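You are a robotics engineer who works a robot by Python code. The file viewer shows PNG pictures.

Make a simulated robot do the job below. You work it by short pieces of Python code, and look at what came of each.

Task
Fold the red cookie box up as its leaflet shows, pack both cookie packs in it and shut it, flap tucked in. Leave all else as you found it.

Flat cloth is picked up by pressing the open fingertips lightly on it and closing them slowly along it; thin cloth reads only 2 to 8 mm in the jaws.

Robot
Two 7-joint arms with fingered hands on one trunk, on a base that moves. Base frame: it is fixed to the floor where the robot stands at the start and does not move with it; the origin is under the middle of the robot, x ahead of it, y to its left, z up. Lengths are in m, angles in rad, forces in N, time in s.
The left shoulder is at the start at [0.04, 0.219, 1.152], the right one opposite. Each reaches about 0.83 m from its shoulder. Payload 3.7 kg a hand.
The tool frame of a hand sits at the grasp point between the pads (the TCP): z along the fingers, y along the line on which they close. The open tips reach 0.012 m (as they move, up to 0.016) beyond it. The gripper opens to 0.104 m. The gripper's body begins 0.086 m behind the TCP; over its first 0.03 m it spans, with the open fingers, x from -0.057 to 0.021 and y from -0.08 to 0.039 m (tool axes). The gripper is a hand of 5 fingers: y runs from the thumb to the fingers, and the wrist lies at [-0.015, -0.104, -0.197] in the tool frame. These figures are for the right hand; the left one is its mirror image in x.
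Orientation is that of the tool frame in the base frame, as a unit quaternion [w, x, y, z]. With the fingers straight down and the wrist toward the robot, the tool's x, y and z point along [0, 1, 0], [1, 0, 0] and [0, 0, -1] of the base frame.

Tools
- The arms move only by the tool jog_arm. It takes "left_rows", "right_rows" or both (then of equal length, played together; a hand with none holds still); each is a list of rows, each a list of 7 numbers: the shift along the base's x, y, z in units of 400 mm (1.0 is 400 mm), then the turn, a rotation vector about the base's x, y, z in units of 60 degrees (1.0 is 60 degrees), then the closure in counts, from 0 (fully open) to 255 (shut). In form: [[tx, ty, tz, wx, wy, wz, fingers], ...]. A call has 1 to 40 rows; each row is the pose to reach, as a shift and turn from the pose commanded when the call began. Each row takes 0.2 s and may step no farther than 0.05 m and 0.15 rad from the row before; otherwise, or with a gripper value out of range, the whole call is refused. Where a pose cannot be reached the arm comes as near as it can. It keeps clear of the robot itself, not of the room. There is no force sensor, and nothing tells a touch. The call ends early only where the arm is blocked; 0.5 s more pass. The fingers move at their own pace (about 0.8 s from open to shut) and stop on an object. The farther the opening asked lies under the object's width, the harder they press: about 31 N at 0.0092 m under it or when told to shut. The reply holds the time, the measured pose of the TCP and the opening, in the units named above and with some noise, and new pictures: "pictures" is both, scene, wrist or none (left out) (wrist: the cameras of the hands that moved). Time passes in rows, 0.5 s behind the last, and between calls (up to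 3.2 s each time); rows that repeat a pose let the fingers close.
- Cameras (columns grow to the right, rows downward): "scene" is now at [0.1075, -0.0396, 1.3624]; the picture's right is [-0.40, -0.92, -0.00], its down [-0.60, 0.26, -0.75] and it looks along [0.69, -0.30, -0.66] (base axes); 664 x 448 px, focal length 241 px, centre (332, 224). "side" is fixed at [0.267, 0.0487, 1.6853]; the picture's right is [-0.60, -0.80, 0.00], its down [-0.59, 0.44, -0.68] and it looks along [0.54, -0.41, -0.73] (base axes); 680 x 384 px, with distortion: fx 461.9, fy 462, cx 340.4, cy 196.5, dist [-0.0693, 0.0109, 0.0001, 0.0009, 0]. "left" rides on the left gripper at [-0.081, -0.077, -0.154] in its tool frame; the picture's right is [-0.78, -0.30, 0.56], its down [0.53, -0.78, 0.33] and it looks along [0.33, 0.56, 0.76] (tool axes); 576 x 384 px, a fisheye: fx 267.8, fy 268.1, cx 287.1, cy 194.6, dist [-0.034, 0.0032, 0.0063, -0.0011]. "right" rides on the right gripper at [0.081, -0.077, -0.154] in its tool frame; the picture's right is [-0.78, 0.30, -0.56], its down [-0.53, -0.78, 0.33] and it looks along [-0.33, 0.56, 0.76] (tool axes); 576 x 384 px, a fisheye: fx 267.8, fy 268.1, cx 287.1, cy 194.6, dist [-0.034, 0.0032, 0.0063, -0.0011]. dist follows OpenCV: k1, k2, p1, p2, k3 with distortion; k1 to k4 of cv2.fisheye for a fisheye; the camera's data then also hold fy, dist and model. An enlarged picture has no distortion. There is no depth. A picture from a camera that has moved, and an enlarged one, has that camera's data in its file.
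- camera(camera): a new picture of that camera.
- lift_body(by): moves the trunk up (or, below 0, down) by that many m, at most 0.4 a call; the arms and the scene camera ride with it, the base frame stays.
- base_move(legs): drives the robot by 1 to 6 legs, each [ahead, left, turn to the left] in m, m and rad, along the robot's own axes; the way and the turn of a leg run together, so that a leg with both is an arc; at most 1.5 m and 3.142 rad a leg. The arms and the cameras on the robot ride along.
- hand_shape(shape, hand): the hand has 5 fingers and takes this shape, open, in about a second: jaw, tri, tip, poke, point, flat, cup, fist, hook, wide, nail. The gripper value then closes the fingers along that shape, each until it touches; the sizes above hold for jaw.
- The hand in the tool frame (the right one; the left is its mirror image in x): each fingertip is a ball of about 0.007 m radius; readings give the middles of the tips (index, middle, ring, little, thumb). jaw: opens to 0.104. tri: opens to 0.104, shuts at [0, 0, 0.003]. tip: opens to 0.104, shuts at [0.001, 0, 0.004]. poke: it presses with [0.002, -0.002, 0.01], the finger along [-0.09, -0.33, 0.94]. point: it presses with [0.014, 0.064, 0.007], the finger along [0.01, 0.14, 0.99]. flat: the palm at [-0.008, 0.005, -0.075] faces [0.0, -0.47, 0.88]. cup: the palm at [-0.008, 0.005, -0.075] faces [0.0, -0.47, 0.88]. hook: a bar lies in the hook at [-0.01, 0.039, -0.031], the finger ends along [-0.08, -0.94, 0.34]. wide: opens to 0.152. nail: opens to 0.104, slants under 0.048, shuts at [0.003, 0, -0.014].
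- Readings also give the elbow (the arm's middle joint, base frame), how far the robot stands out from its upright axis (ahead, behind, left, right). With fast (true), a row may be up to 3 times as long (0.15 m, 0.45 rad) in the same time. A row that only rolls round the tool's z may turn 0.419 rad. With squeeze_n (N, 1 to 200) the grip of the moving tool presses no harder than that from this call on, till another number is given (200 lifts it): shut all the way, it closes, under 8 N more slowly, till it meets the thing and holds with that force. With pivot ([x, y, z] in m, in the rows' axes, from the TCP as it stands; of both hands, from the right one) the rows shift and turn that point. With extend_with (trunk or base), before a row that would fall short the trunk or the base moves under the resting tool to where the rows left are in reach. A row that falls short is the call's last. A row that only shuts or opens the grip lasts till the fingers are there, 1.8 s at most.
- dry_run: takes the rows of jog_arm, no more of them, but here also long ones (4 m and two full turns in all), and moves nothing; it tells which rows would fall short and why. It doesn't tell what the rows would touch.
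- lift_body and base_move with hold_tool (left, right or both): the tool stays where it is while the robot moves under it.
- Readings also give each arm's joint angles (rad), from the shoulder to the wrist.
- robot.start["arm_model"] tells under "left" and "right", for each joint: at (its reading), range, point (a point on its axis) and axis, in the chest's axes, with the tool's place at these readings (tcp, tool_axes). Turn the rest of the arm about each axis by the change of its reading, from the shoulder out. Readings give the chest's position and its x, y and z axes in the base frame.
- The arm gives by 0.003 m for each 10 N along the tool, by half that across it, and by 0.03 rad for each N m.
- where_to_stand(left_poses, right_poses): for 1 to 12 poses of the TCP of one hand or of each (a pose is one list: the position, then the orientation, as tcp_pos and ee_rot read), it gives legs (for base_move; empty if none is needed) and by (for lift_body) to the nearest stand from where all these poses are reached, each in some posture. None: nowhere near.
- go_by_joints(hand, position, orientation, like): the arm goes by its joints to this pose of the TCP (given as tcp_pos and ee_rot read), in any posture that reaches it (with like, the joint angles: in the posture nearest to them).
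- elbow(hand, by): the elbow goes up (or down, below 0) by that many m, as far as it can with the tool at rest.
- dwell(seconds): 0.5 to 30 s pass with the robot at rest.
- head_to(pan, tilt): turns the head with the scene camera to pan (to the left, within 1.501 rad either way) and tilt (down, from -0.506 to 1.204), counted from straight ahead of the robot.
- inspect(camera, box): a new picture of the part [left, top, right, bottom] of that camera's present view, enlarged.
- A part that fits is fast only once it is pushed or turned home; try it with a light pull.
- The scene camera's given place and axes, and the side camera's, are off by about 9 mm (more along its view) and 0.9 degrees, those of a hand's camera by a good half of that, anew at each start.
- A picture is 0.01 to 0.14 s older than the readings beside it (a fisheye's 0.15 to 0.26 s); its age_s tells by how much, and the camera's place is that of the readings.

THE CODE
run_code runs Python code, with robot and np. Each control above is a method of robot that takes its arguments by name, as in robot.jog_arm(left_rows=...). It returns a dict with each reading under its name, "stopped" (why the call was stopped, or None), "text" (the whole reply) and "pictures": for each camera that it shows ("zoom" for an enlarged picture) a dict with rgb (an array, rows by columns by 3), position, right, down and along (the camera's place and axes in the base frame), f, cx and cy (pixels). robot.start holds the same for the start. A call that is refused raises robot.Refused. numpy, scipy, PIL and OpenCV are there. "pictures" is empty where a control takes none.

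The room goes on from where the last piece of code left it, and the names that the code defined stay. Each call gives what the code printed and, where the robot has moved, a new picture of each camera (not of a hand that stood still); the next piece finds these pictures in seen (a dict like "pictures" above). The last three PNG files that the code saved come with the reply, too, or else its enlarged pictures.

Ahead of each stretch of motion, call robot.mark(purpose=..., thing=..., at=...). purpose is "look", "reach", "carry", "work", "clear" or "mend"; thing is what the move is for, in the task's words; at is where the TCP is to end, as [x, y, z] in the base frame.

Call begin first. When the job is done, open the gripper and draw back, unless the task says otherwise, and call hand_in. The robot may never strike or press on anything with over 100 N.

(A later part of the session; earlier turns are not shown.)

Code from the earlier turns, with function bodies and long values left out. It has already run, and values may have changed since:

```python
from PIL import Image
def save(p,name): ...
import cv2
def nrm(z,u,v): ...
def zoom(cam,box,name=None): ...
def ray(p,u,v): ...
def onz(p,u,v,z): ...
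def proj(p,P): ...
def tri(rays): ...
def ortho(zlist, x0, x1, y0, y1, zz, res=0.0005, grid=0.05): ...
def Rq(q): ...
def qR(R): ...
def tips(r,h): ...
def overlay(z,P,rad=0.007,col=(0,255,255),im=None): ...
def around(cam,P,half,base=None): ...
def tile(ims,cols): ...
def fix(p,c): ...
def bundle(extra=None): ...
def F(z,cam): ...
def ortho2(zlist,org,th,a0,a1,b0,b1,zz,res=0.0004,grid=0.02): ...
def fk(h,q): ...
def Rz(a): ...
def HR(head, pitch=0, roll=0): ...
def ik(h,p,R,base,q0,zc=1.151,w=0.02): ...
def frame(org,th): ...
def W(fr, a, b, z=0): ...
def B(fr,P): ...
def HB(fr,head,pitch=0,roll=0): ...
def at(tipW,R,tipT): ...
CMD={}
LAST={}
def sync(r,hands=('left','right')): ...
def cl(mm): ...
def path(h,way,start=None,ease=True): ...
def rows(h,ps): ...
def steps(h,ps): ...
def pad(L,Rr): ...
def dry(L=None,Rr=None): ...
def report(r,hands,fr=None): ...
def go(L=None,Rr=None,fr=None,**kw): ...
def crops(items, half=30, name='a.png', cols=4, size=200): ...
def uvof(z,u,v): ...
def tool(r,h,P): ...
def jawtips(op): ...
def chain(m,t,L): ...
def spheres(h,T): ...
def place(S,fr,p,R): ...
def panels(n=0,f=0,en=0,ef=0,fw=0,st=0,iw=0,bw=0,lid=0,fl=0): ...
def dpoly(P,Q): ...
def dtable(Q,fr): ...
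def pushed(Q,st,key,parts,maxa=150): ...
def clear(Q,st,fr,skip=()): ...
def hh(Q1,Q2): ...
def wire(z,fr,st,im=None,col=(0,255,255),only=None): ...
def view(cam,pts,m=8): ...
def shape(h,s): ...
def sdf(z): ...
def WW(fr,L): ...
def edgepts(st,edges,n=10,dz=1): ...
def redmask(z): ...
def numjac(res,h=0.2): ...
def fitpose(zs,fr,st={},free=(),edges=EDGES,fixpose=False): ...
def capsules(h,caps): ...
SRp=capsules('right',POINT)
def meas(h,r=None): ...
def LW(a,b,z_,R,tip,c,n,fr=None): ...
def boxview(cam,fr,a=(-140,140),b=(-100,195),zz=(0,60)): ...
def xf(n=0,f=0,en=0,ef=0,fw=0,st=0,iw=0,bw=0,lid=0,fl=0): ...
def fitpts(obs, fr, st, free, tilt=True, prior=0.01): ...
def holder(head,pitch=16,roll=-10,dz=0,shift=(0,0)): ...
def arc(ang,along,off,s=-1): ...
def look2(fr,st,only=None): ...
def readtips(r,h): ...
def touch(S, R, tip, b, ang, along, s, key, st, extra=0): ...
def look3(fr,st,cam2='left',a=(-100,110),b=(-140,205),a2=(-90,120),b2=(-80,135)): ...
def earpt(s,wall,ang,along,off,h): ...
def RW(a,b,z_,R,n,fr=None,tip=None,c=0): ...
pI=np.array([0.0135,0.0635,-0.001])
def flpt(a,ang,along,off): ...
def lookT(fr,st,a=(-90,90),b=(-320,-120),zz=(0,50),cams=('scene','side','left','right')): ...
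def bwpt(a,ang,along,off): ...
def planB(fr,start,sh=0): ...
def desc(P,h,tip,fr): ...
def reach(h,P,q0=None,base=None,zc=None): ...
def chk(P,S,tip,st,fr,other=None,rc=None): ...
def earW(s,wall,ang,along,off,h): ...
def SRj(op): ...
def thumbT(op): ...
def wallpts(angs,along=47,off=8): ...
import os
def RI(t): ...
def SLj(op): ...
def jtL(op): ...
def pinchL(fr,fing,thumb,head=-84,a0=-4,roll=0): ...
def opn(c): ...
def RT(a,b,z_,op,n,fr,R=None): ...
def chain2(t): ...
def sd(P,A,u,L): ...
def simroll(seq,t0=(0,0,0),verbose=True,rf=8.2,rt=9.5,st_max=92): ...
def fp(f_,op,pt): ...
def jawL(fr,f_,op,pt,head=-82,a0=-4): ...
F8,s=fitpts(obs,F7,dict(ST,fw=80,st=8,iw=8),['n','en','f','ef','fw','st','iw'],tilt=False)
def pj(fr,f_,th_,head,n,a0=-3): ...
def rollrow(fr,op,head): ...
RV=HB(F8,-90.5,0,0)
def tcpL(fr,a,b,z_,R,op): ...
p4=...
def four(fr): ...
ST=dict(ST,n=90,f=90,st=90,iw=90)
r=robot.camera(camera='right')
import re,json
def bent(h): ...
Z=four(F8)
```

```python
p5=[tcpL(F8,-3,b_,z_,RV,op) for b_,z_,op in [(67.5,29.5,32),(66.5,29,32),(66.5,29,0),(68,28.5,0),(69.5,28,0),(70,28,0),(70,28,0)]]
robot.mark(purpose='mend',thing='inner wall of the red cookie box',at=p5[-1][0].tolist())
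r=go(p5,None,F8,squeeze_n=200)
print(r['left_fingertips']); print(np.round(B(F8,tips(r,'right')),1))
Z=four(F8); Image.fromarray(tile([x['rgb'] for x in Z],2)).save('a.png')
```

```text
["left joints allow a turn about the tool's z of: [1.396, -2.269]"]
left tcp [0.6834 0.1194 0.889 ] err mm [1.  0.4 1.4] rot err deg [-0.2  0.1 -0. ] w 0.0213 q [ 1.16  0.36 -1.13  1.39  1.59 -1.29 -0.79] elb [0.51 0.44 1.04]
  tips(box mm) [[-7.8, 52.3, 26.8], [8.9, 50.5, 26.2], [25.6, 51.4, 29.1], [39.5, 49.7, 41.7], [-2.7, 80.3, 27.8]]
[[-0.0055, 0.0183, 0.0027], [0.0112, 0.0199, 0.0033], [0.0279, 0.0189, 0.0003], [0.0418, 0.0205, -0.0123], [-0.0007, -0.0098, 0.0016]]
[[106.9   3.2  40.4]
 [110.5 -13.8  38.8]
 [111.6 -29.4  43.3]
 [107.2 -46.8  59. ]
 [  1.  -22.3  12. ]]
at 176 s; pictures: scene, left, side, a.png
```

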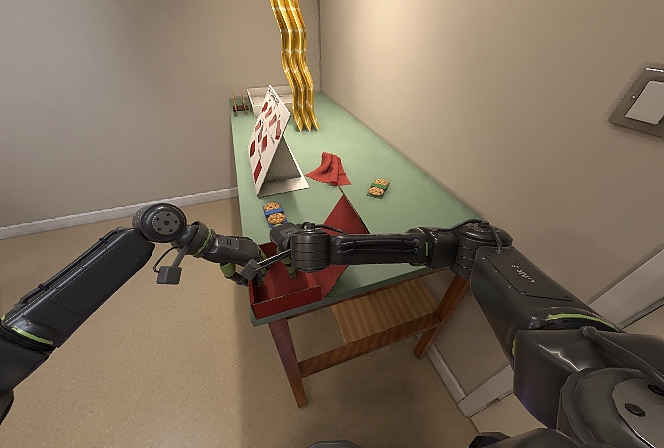

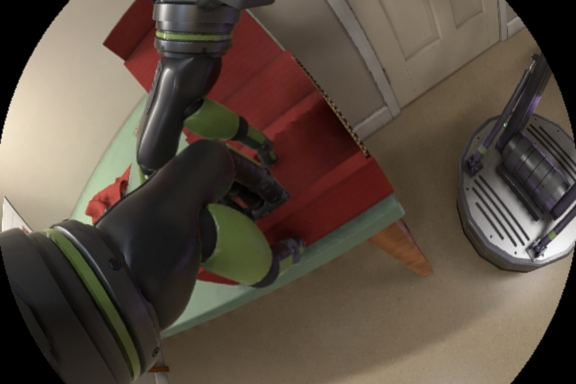

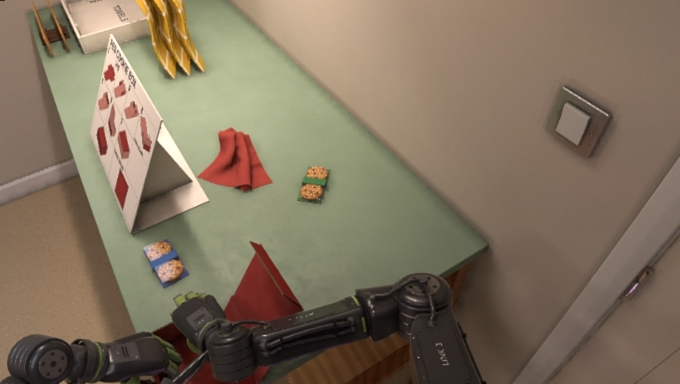

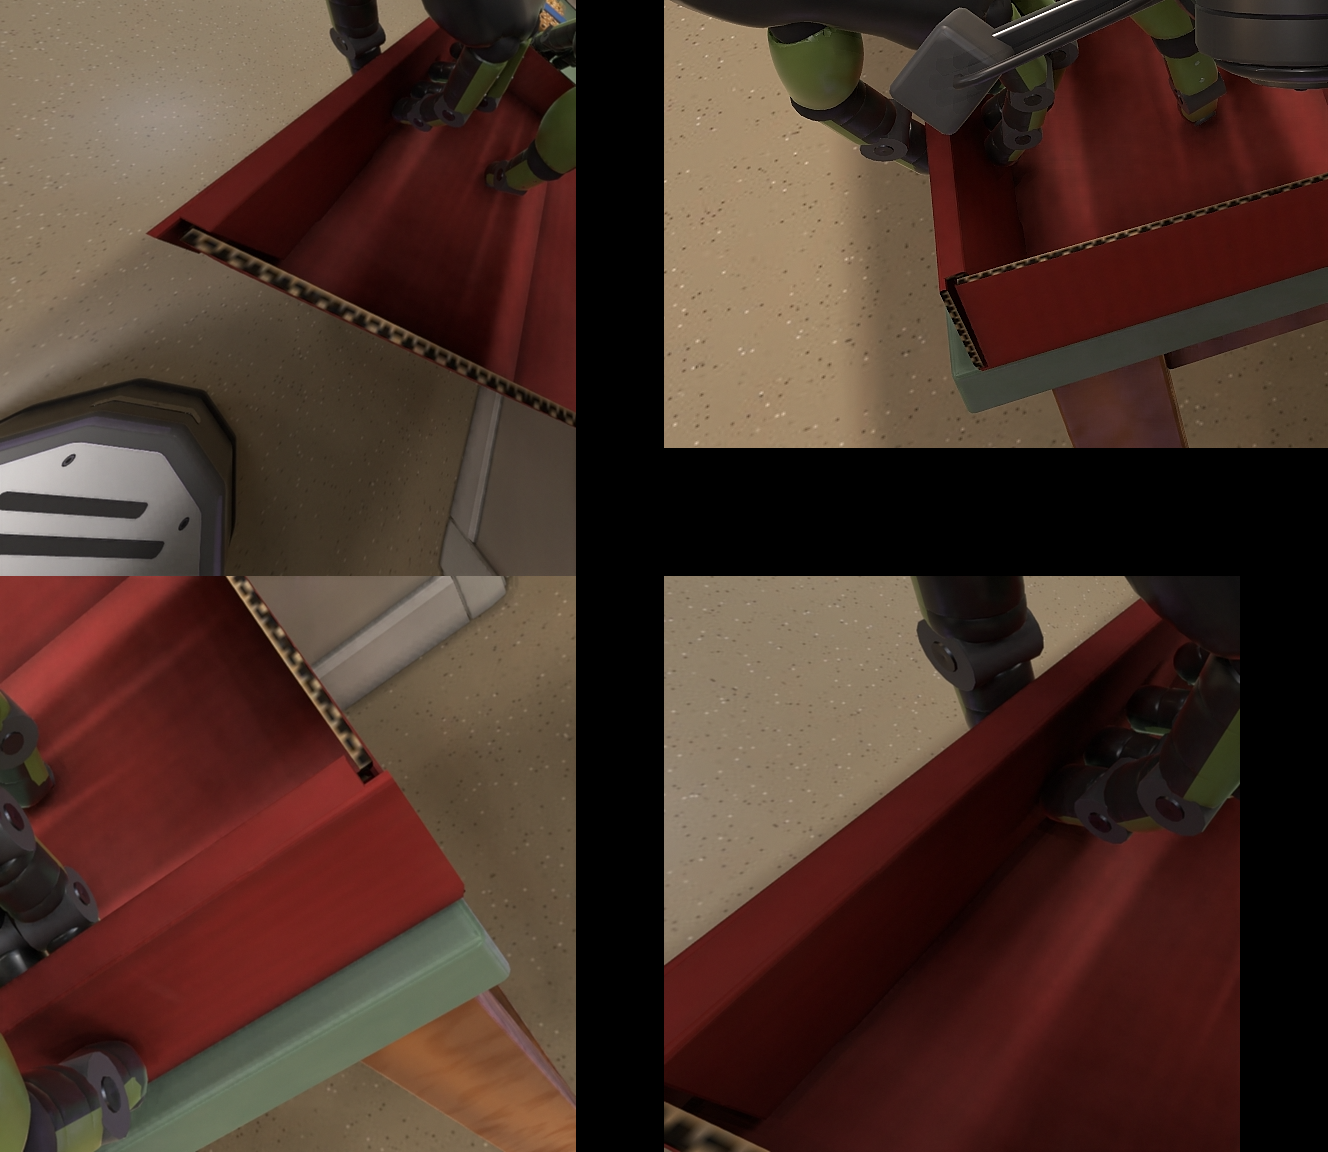

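```python
print(bent('left'))
zs=lookT(F8,dict(ST,st=75,iw=98),a=(-95,95),b=(-75,90),zz=(0,60))
```

```text
[[ -5.3  12.5   1.6]
 [ 10.9  14.    1.6]
 [ 27.9  12.4  -0.4]
 [ 41.1  14.1 -12.4]
 [ -0.9  -5.   -0.4]]
at 179 s; pictures: scene, side, a.png, b.png
```

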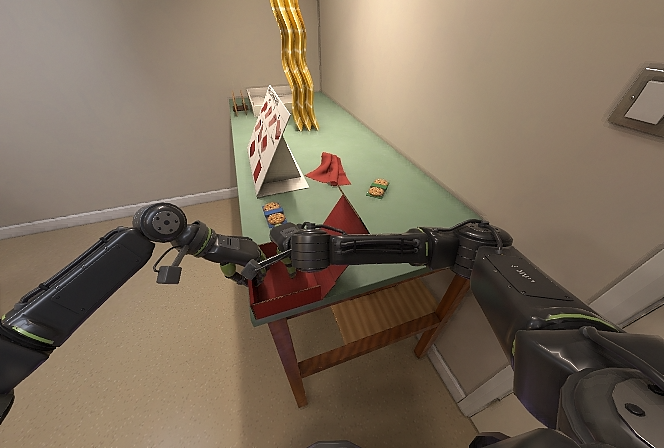

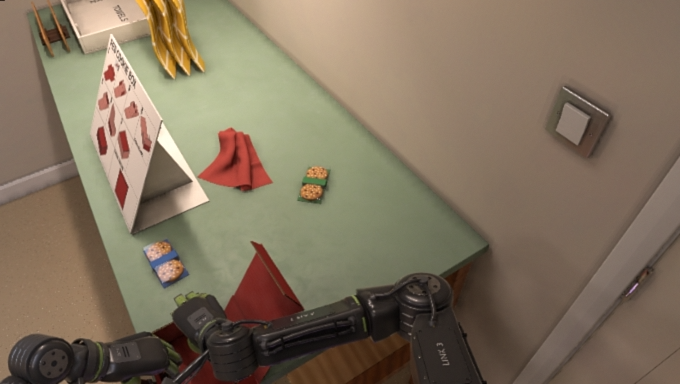

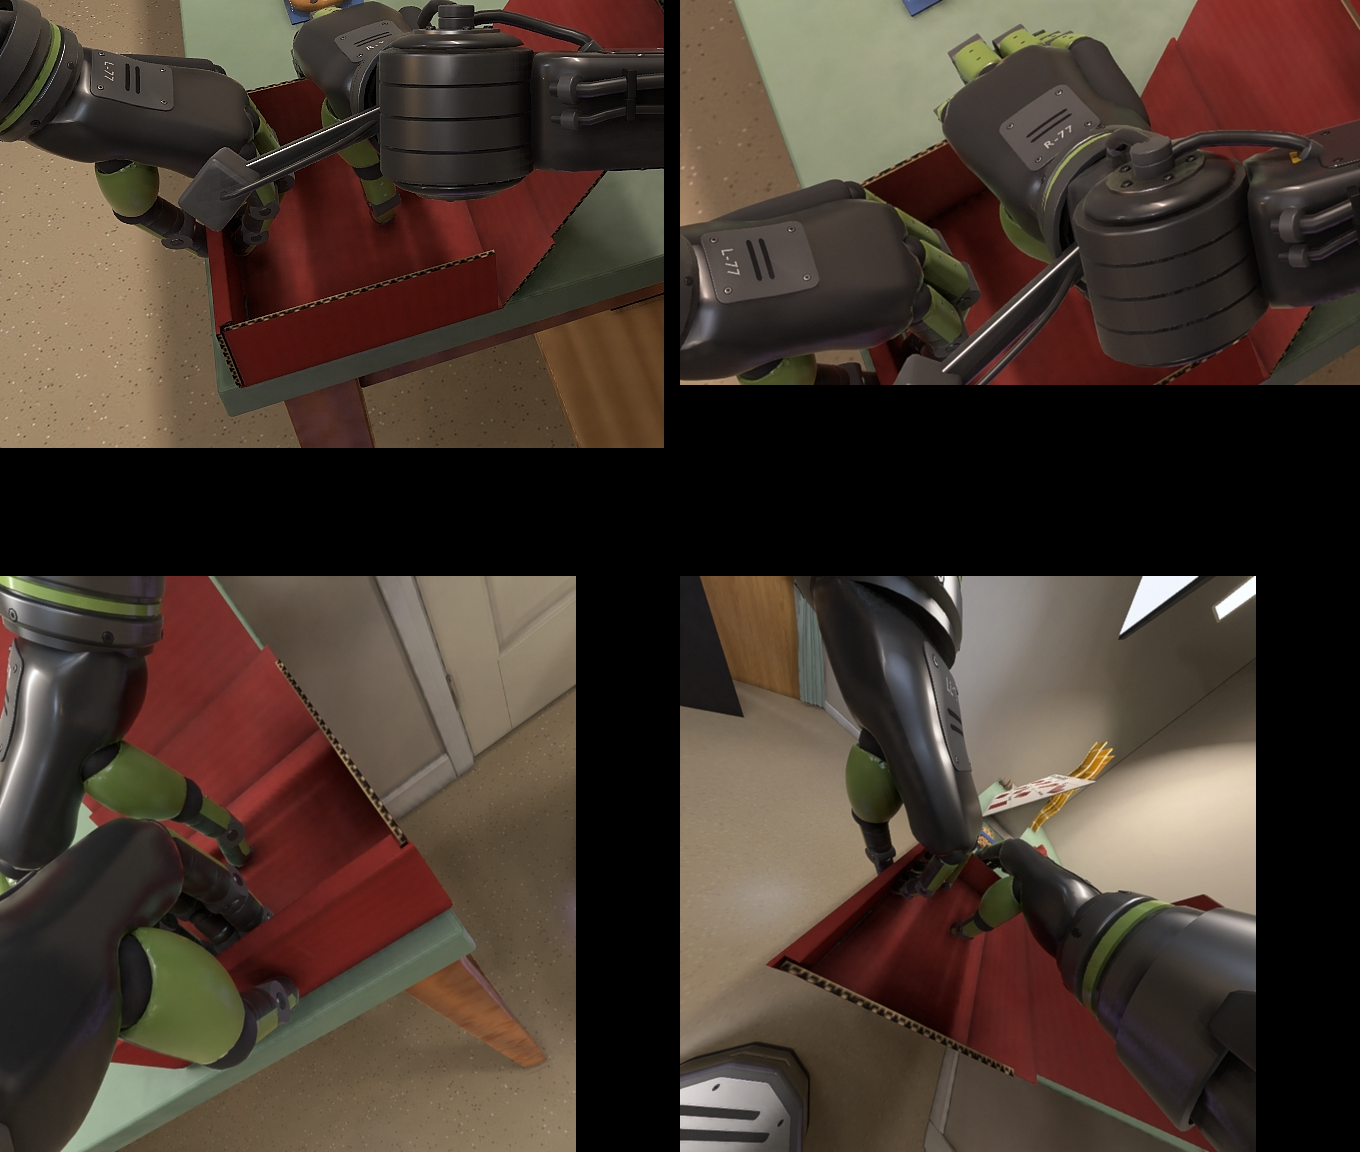

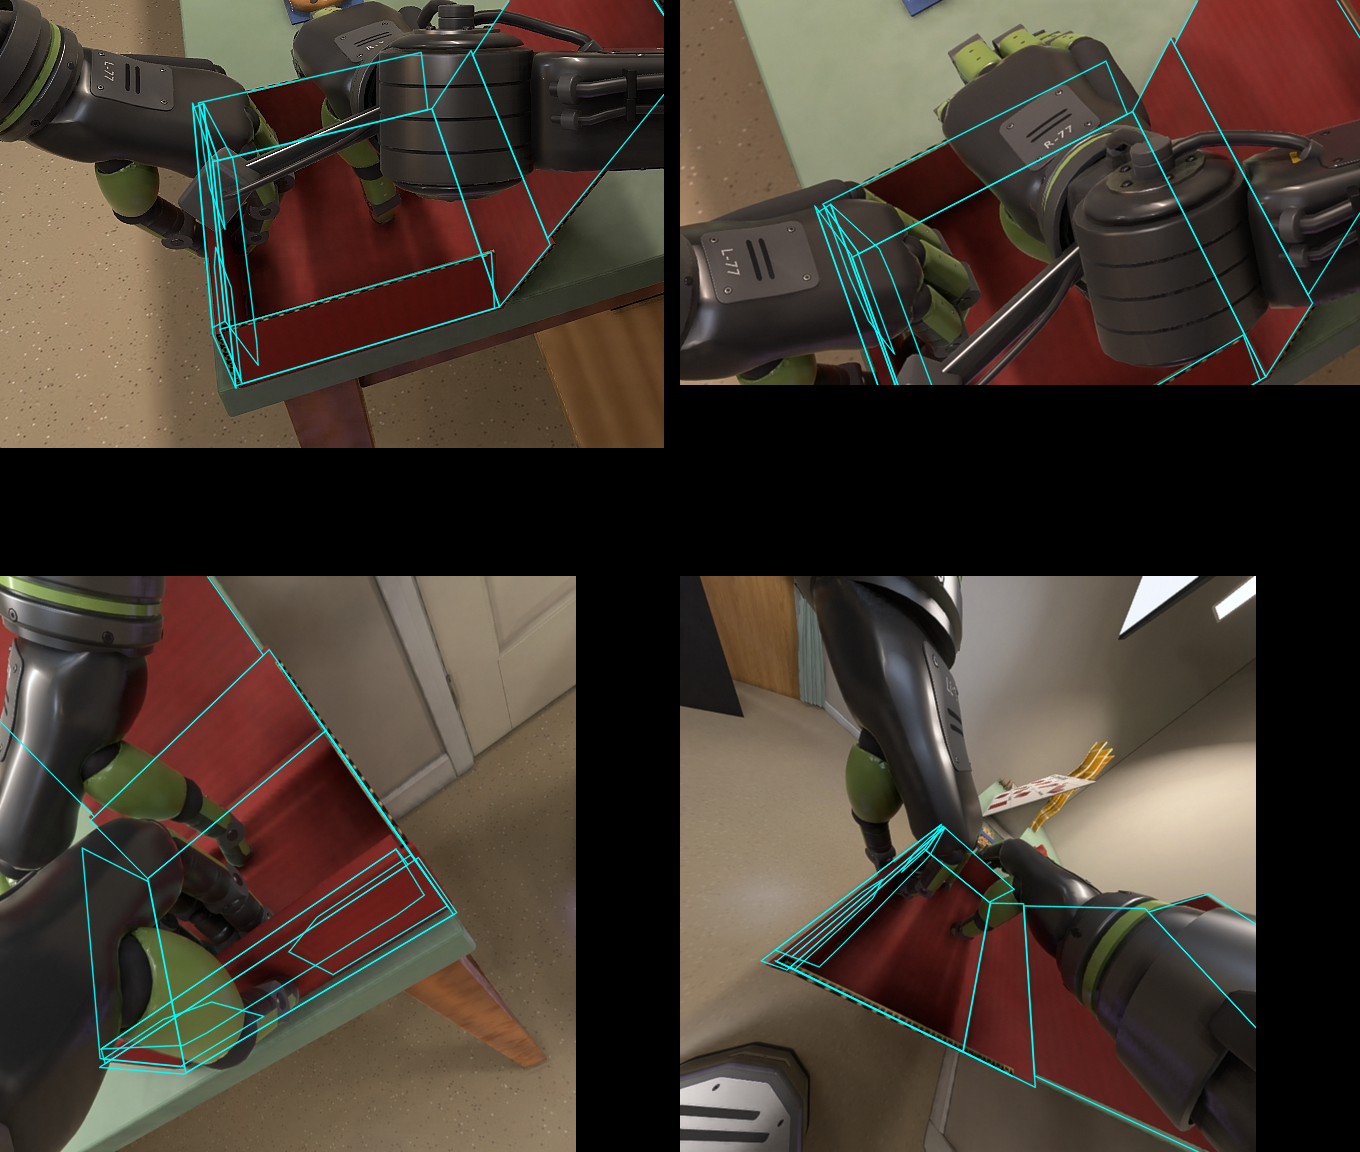

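```python
def br(im,g=0.55): return (255*(im/255.)**g).astype(np.uint8)
z=view('right',[W(F8,a,b,z_) for a in(-75,-15) for b in(55,70) for z_ in (0,15)]);z2=view('scene',[W(F8,a,b,z_) for a in(-45,-10) for b in(50,75) for z_ in (0,25)])
z3=view('scene',[W(F8,a,b,z_) for a in(-86,-65) for b in(55,78) for z_ in (40,62)]);z4=view('left',[W(F8,a,b,z_) for a in(-86,-65) for b in(58,78) for z_ in (45,62)])
Image.fromarray(tile([br(x['rgb']) for x in (z,z2,z3,z4)],2)).save('a.png'); os.remove('b.png')
```

```text
at 182 s; pictures: a.png
```

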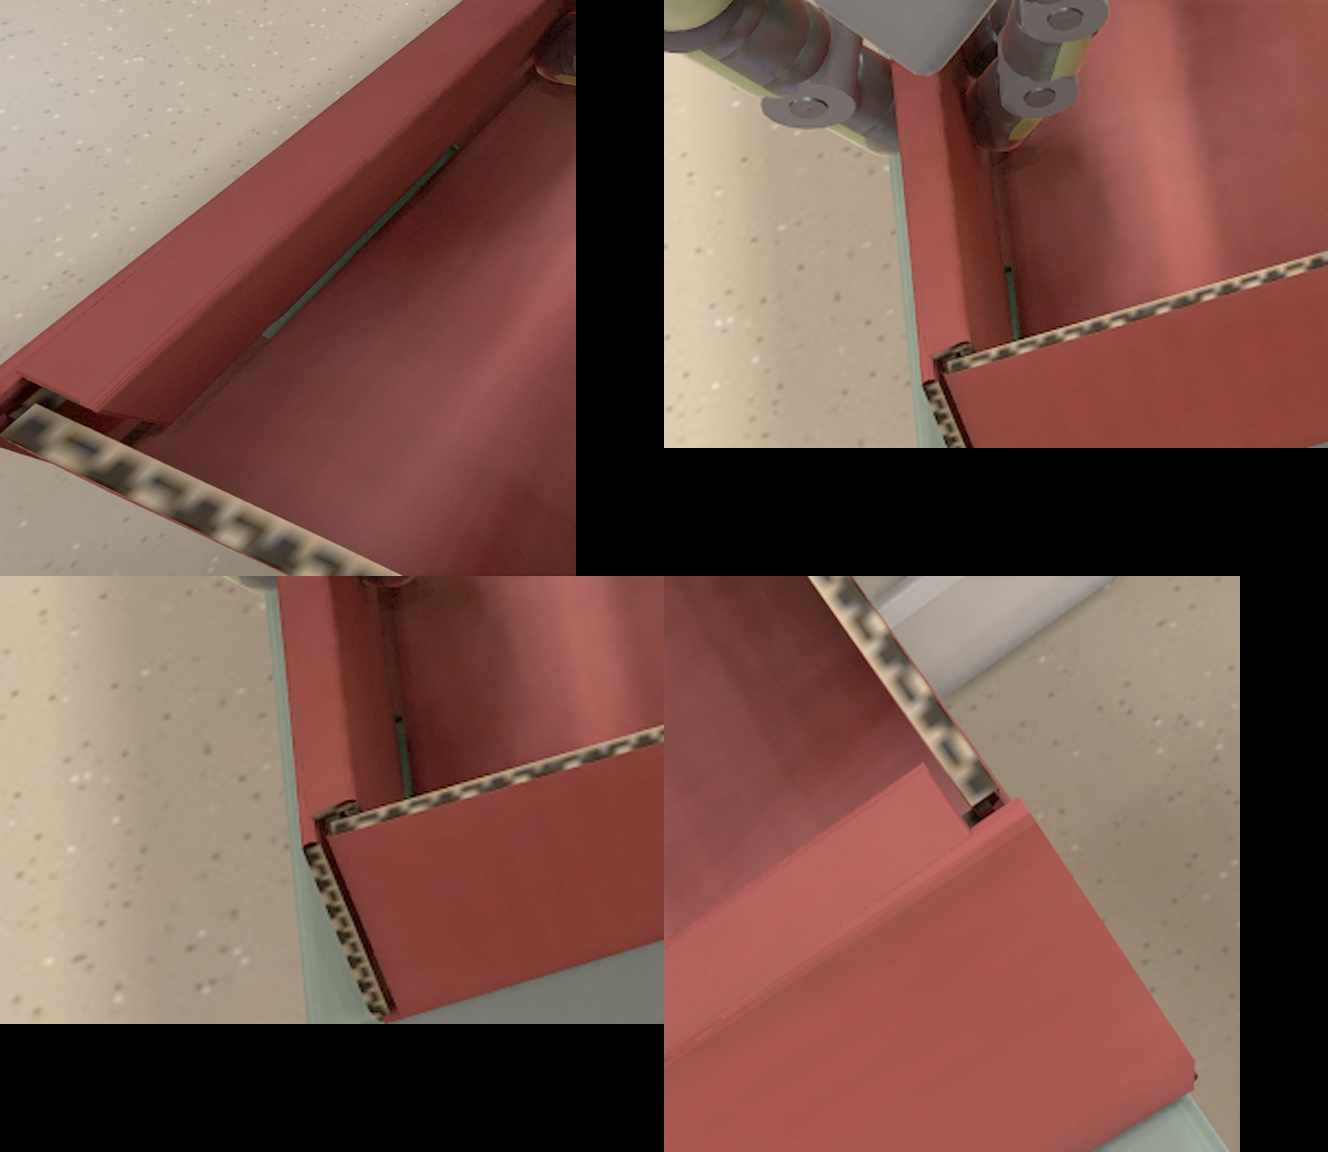

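```python
RP=HB(F8,32,8,0)
Rm=HB(F8,16,14,0)
pu=path('right',[RT(0,-23,22,101,2,F8),RT(-4,-27,52,104,2,F8),(W(F8,14,-16,78),Rm,0,2)])
QL=[place(SLj(8),F8,*meas('left'))]
chk(pu,lambda c:SRj(opn(c)),np.array([0.006,0.058,0.003]),ST,F8,QL)
pp=path('right',[RW(10,8,92,HB(F8,22,12,0),2,F8),RW(-48,34,90,HB(F8,28,10,0),2,F8),RW(-48,66,78,RP,2,F8),RW(-48,68,56,RP,2,F8)],start=pu[-1])
chk([pu[-1]]+pp,SRp,pI,ST,F8,QL)
r=dry(None,pu+pp)
```

```text
0 [108   2  40] {'base': (-2, 4), 'f': (4, 0), 'table': (0, 4)} hh (27, 5, 5) 
1 [109   2  53] {'base': (12, 4), 'f': (13, 0), 'table': (14, 4)} hh (29, 5, 5) 
2 [108   1  70] {} hh (37, 5, 5) 
3 [106  -1  84] {} hh (42, 4, 1) 
4 [86  2 88] {} hh (33, 0, 5) 
5 [67  5 89] {} hh (24, 0, 5) 
0 [69 14 94] {} hh (7, 4, 1) 
1 [47 11 93] {} hh (14, 0, 3) 
2 [10  8 92] {} hh (11, 0, 1) 
3 [-26  17  91] {} hh (13, 0, 0) 
4 [-48  34  90] {} hh (24, 0, 5) 
5 [-49  53  85] {} hh (23, 0, 5) 
6 [-48  66  78] {'st': (14, 0), 'iw': (14, 0)} hh (26, 0, 5) 
7 [-48  67  65] {'en': (3, 0), 'fw': (3, 0), 'st': (1, 0), 'iw': (1, 0)} hh (30, 0, 5) 
8 [-48  68  56] {'n': (10, 1), 'en': (-5, 0), 'fw': (-2, 0), 'st': (-8, 0), 'iw': (-7, 0)} hh (30, 0, 0) 
right rows 14 max step [0.036 0.069]
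every row is in reach
right fingertips at the last pose, as now bent (base frame): [[0.635, 0.112, 0.912], [0.643, 0.097, 0.911], [0.649, 0.082, 0.915], [0.652, 0.066, 0.932], [0.538, 0.056, 0.898]]
at 184 s; pictures: scene, side
```

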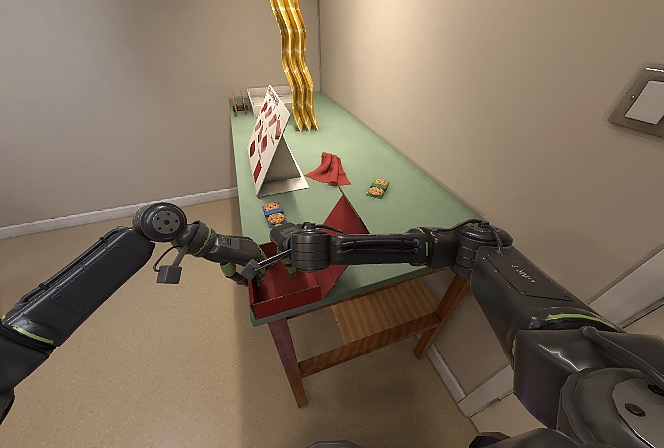

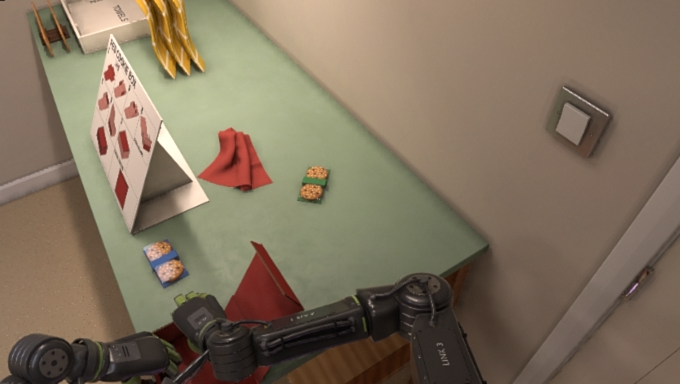

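```python
Rm=HB(F8,18,12,0)
pu=path('right',[RT(0,-23,22,101,2,F8),RT(-6,-30,54,104,2,F8),(W(F8,-40,-32,92),Rm,0,4)])
chk(pu,lambda c:SRj(opn(c)),np.array([0.006,0.058,0.003]),ST,F8,QL)
pp=path('right',[RW(-42,14,96,HB(F8,26,10,0),3,F8),RW(-49,52,86,RP,2,F8),RW(-48,67,74,RP,2,F8)],start=pu[-1])
chk([pu[-1]]+pp,SRp,pI,ST,F8,QL)
r=dry(None,pu+pp)
if 'every row' in r['text']:
    robot.mark(purpose='reach',thing='top of the inner wall of the red cookie box',at=pp[-1][0].tolist())
    r=go(None,pu,F8); print(r['text'][-600:])
    r=shape('right','point')
    r=go(None,pp,F8)
    print(np.round(B(F8,tips(r,'left')),1),r['left_width'])
    zs=lookT(F8,dict(ST,st=80,iw=101),a=(-95,95),b=(-75,90),zz=(0,60))
```

```text
0 [108   2  40] {'base': (-2, 4), 'f': (4, 0), 'table': (0, 4)} hh (27, 5, 5) 
1 [109   2  53] {'base': (12, 4), 'f': (13, 0), 'table': (14, 4)} hh (29, 5, 5) 
2 [108  -1  71] {} hh (38, 5, 5) 
3 [104  -4  86] {} hh (45, 4, 1) 
4 [88 -6 93] {} hh (41, 0, 5) 
5 [57 -7 97] {} hh (34, 0, 5) 
6 [ 26  -8 100] {'n': (10, 4)} hh (29, 0, 2) 
7 [ 13  -9 101] {} hh (28, 0, 1) 
0 [ 15   0 106] {} hh (20, 0, 1) 
1 [  1   2 104] {} hh (19, 0, 1) 
2 [-26   6 100] {} hh (22, 0, 0) 
3 [-42  14  96] {} hh (27, 0, 0) 
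4 [-46  33  91] {} hh (22, 0, 5) 
5 [-49  52  86] {} hh (23, 0, 5) 
6 [-49  62  79] {} hh (26, 0, 5) 
7 [-48  67  74] {'en': (12, 0), 'fw': (11, 0), 'st': (10, 0), 'iw': (10, 0)} hh (28, 0, 5) 
right rows 15 max step [0.031 0.068]
every row is in reach
right fingertips at the last pose, as now bent (base frame): [[0.635, 0.111, 0.93], [0.643, 0.096, 0.929], [0.649, 0.081, 0.933], [0.652, 0.065, 0.95], [0.538, 0.055, 0.916]]
["right joints allow a turn about the tool's z of: [1.571, -4.189]"]
right tcp [0.6351 0.0193 0.9534] err mm [-1.7 -1.2  1.8] rot err deg [ 0.1 -0.1  0.1] w 0.103 q [ 1.21  0.81 -1.27  2.35  0.6  -1.47  1.22] elb [ 0.45 -0.31  1.07]
  tips(box mm) [[10.2, -10.2, 103.2], [17.6, -25.3, 102.5], [22.1, -42.6, 105.9], [20.7, -58.3, 124.3], [-95.8, -51.5, 79.4]]
tips: [[0.0059, 0.0571, 0.0026], [-0.0107, 0.0593, 0.0038], [-0.0285, 0.0589, 0.0002], [-0.043, 0.0567, -0.0191], [-0.0004, -0.0589, 0.0021]]
right_joint angles: [1.206, 0.806, -1.272, 2.346, 0.6, -1.466, 1.22]
right_elbow: [0.453, -0.311, 1.0721]
right joints allow a turn about the tool's z of: [1.571, -4.189]
trunk travel left (down, up): [-0.389, 0.083]
robot x, y, heading: [0.1909, 0.123, 0.005]
stands out: [0.57, 0.352, 0.392, 0.505]
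chest position: [0.1938, 0.1209, 1.1498]
chest axes: [[1.0, 0.0031, -0.0022], [-0.0031, 1.0, 0.0005], [0.0022, -0.0005, 1.0]]
head pan, tilt: [-0.414, 0.716]
point None [[0.0137, 0.0632, 0.0003], [-0.0099, -0.0072, -0.0537], [-0.0253, -0.0096, -0.0602], [-0.0362, -0.009, -0.0618], [0.0189, 0.0322, -0.027]] 0.0
["right joints allow a turn about the tool's z of: [1.571, -4.189]"]
right tcp [0.5865 0.0805 0.9259] err mm [-1.1  1.2  2.1] rot err deg [ 0.1  0.  -0.1] w 0.0 q [ 1.16  0.68 -1.35  2.37  0.6  -1.43  1.14] elb [ 0.47 -0.28  1.05]
  tips(box mm) [[-51.5, 65.8, 71.0], [-103.0, 6.8, 121.5], [-98.1, -8.4, 126.6], [-92.3, -19.2, 131.9], [-82.8, 51.5, 97.1]]
[[-8.3 57.2 26.7]
 [ 8.5 57.8 27. ]
 [23.9 59.7 33.1]
 [38.8 59.3 41.4]
 [-4.2 74.5 27.3]] 0.0086
at 192 s; pictures: scene, right, left, side, a.png, b.png
```

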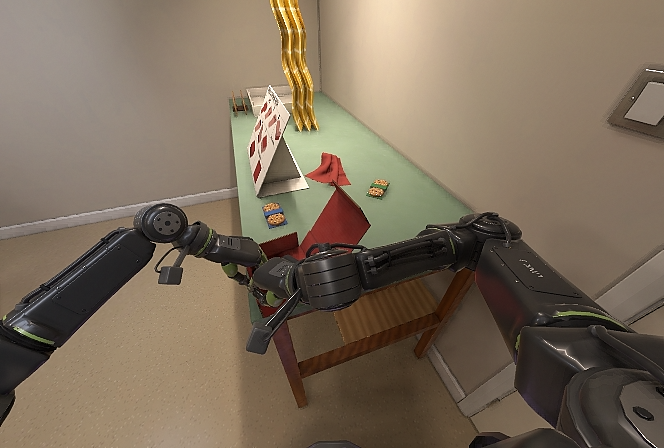

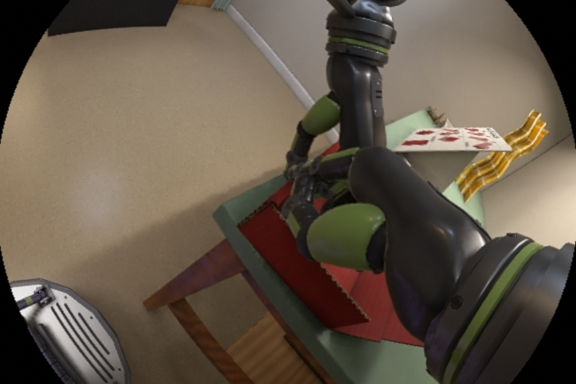

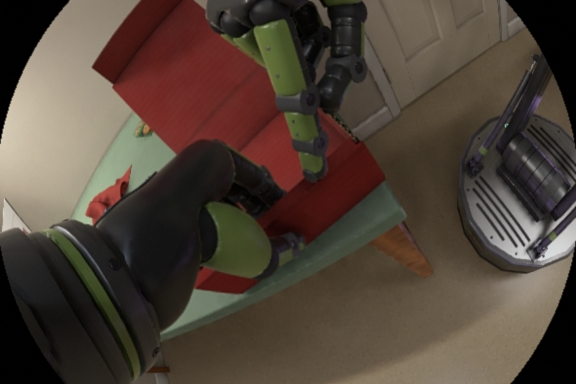

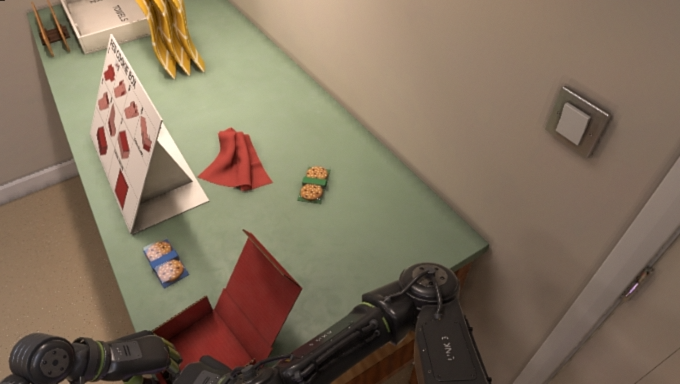

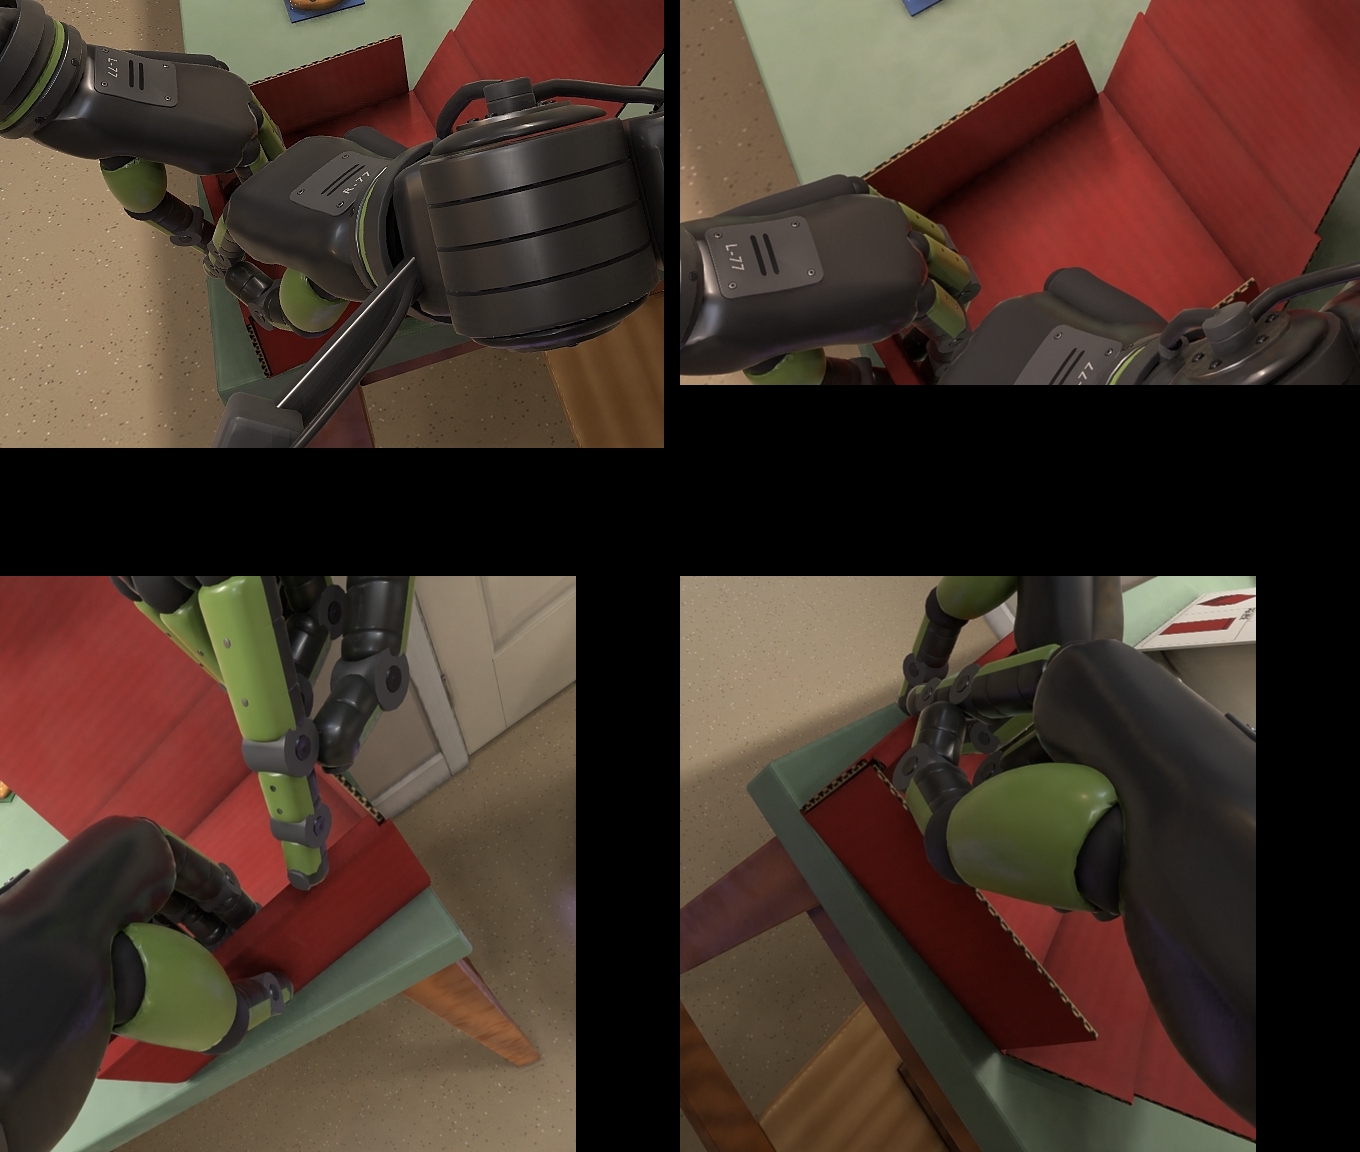

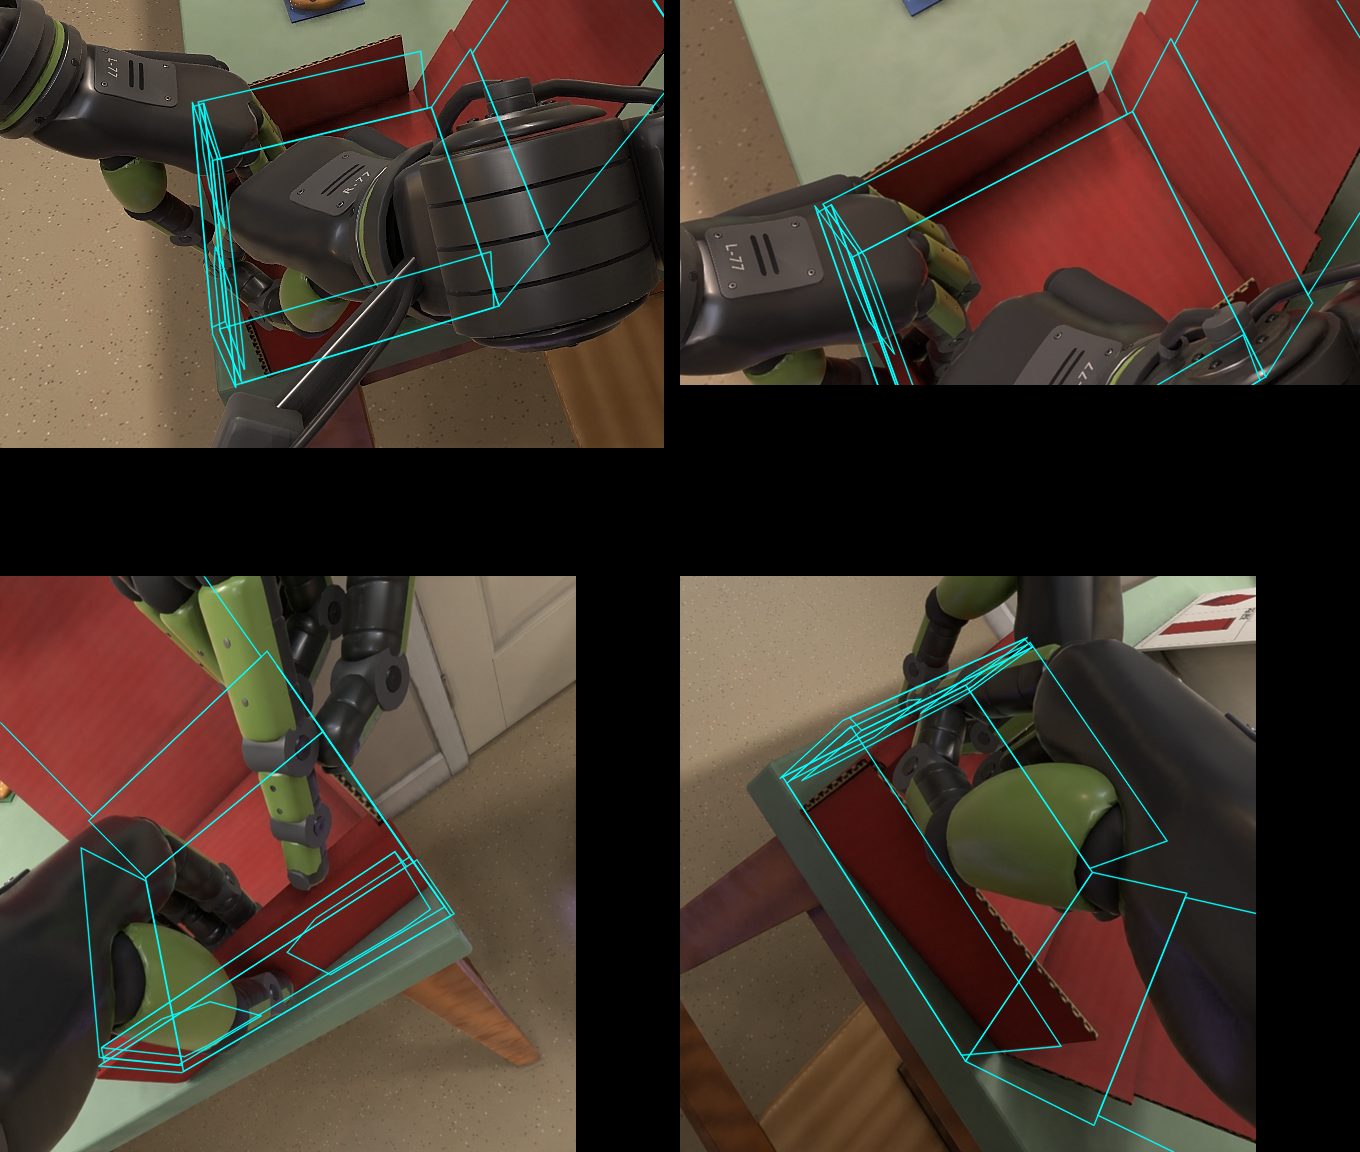

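```python
ST=dict(ST,n=90,f=90,en=90,ef=90,fw=90,st=82,iw=99)
obs=[(zs['scene'],(401,37),'f',(137,-72)),(zs['scene'],(452,30),'bw',(81.5,-131)),(zs['scene'],(269,375),'fw',(-83,73.5)),
(zs['side'],(394,42),'f',(137,-72)),(zs['side'],(460,12),'bw',(81.5,-131)),(zs['side'],(573,279),'n',(-137,-72)),(zs['side'],(640,240),'bw',(-81.5,-131)),
(zs['left'],(393,246),'fw',(-83,128.5,0)),(zs['left'],(430,308),'fw',(-83,73.5,0)),(zs['left'],(187,505),'fw',(83,73.5,0)),
(zs['right'],(122,233),'fw',(-83,73.5)),(zs['right'],(186,182),'fw',(-83,128.5)),(zs['right'],(416,461),'n',(-137,-72)),(zs['right'],(453,528),'bw',(-81.5,-131))]
F9,s=fitpts(obs,F8,ST,['n','f','fw','bw'],tilt=True)
F9,s=fitpts(obs,F8,ST,['n','f','fw','bw'],tilt=False)
r=LAST['r']; print(np.round(B(F9,tips(r,'left')),1)); print(np.round(B(F9,tips(r,'right')),1)[0], r['right_fingertips'][0])
Image.fromarray(tile([wire(zs[c],F9,s) for c in zs],2)).save('a.png'); os.remove('b.png')
```

```text
shift [10.  -4.  -0.9] rot [0.6 0.1 8.5] yaw 3.5 table frame [ 90.9 -87.3] {'n': 90.2, 'f': 90.2, 'fw': 90.2, 'bw': 54.8} res [0.9 0.9 1.3 1.3 0.1 1.  0.4 1.6 2.1 2.4 0.8 0.7 2.  0.8]
shift [ 9.5 -4.  -0. ] rot [0.  0.  8.3] yaw 3.3 table frame [ 90.3 -87.3] {'n': 90.1, 'f': 90.8, 'fw': 91.1, 'bw': 54.5} res [1.2 0.7 1.7 1.2 0.6 0.3 0.2 1.4 2.5 2.1 1.2 0.7 2.4 1.3]
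[[-8.8 63.1 26.7]
 [ 7.9 61.4 27. ]
 [23.4 61.  33.1]
 [38.1 58.4 41.4]
 [-2.2 79.7 27.3]]
[-50.3  77.9  71. ] [0.0129, 0.0596, 0.0037]
at 192 s; pictures: a.png
```

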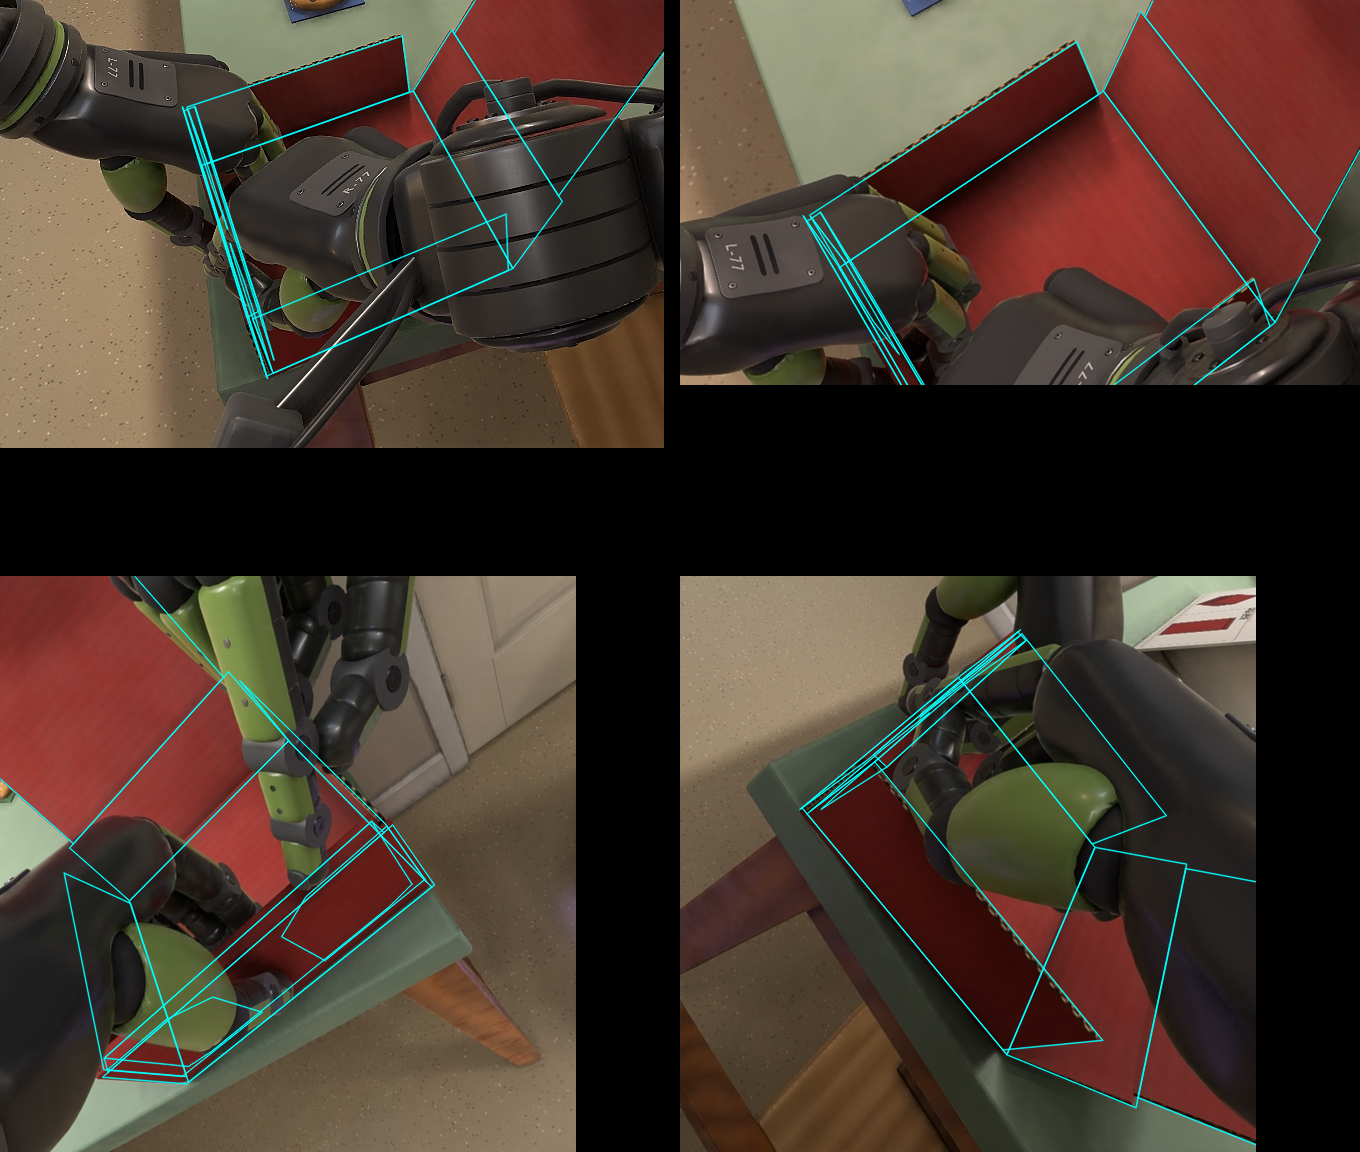

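```python
print(bent('right')[0])
tipR=bent('right')[0]/1000
RP=CMD['right'][1]
pp=path('right',[RW(-48,67.8,67,RP,2,F9,tip=tipR)])
robot.mark(purpose='reach',thing='top of the inner wall of the red cookie box',at=pp[-1][0].tolist())
r=go(None,pp,F9); print(r['right_fingertips'][0])
z=view('left',[W(F9,a,b,z_) for a in(-85,-25) for b in(58,80) for z_ in (45,75)]);z2=view('right',[W(F9,a,b,z_) for a in(-86,-35) for b in(55,80) for z_ in (40,75)])
def dot(z,P,im=None):
    im=(z['rgb'] if im is None else im).copy()
    for p in np.atleast_2d(P):
        u,v=np.ravel(proj(z,p))[:2]; cv2.circle(im,(int(u),int(v)),3,(255,255,0),-1)
    return im
import cv2
T=tips(r,'right')[0]; Tb=B(F9,T); low=W(F9,Tb[0],Tb[1],57.5)
Image.fromarray(tile([br(z['rgb'],0.7),dot(z,[T,low],wire(z,F9,ST)),br(z2['rgb'],0.7),dot(z2,[T,low],wire(z2,F9,ST))],2)).save('a.png')
```

```text
[14.3 57.4  1.8]
["right joints allow a turn about the tool's z of: [1.571, -4.189]"]
right tcp [0.5925 0.0706 0.9214] err mm [0.2 0.3 1. ] rot err deg [ 0.  -0.1 -0.2] w 0.0 q [ 1.15  0.72 -1.34  2.36  0.6  -1.39  1.12] elb [ 0.46 -0.29  1.05]
  tips(box mm) [[-46.1, 68.2, 67.5], [-104.5, 16.8, 117.0], [-101.8, 1.0, 122.1], [-97.6, -10.4, 127.4], [-77.9, 58.0, 92.6]]
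[0.0139, 0.0589, 0.0026]
at 192 s; pictures: scene, right, side, a.png
```

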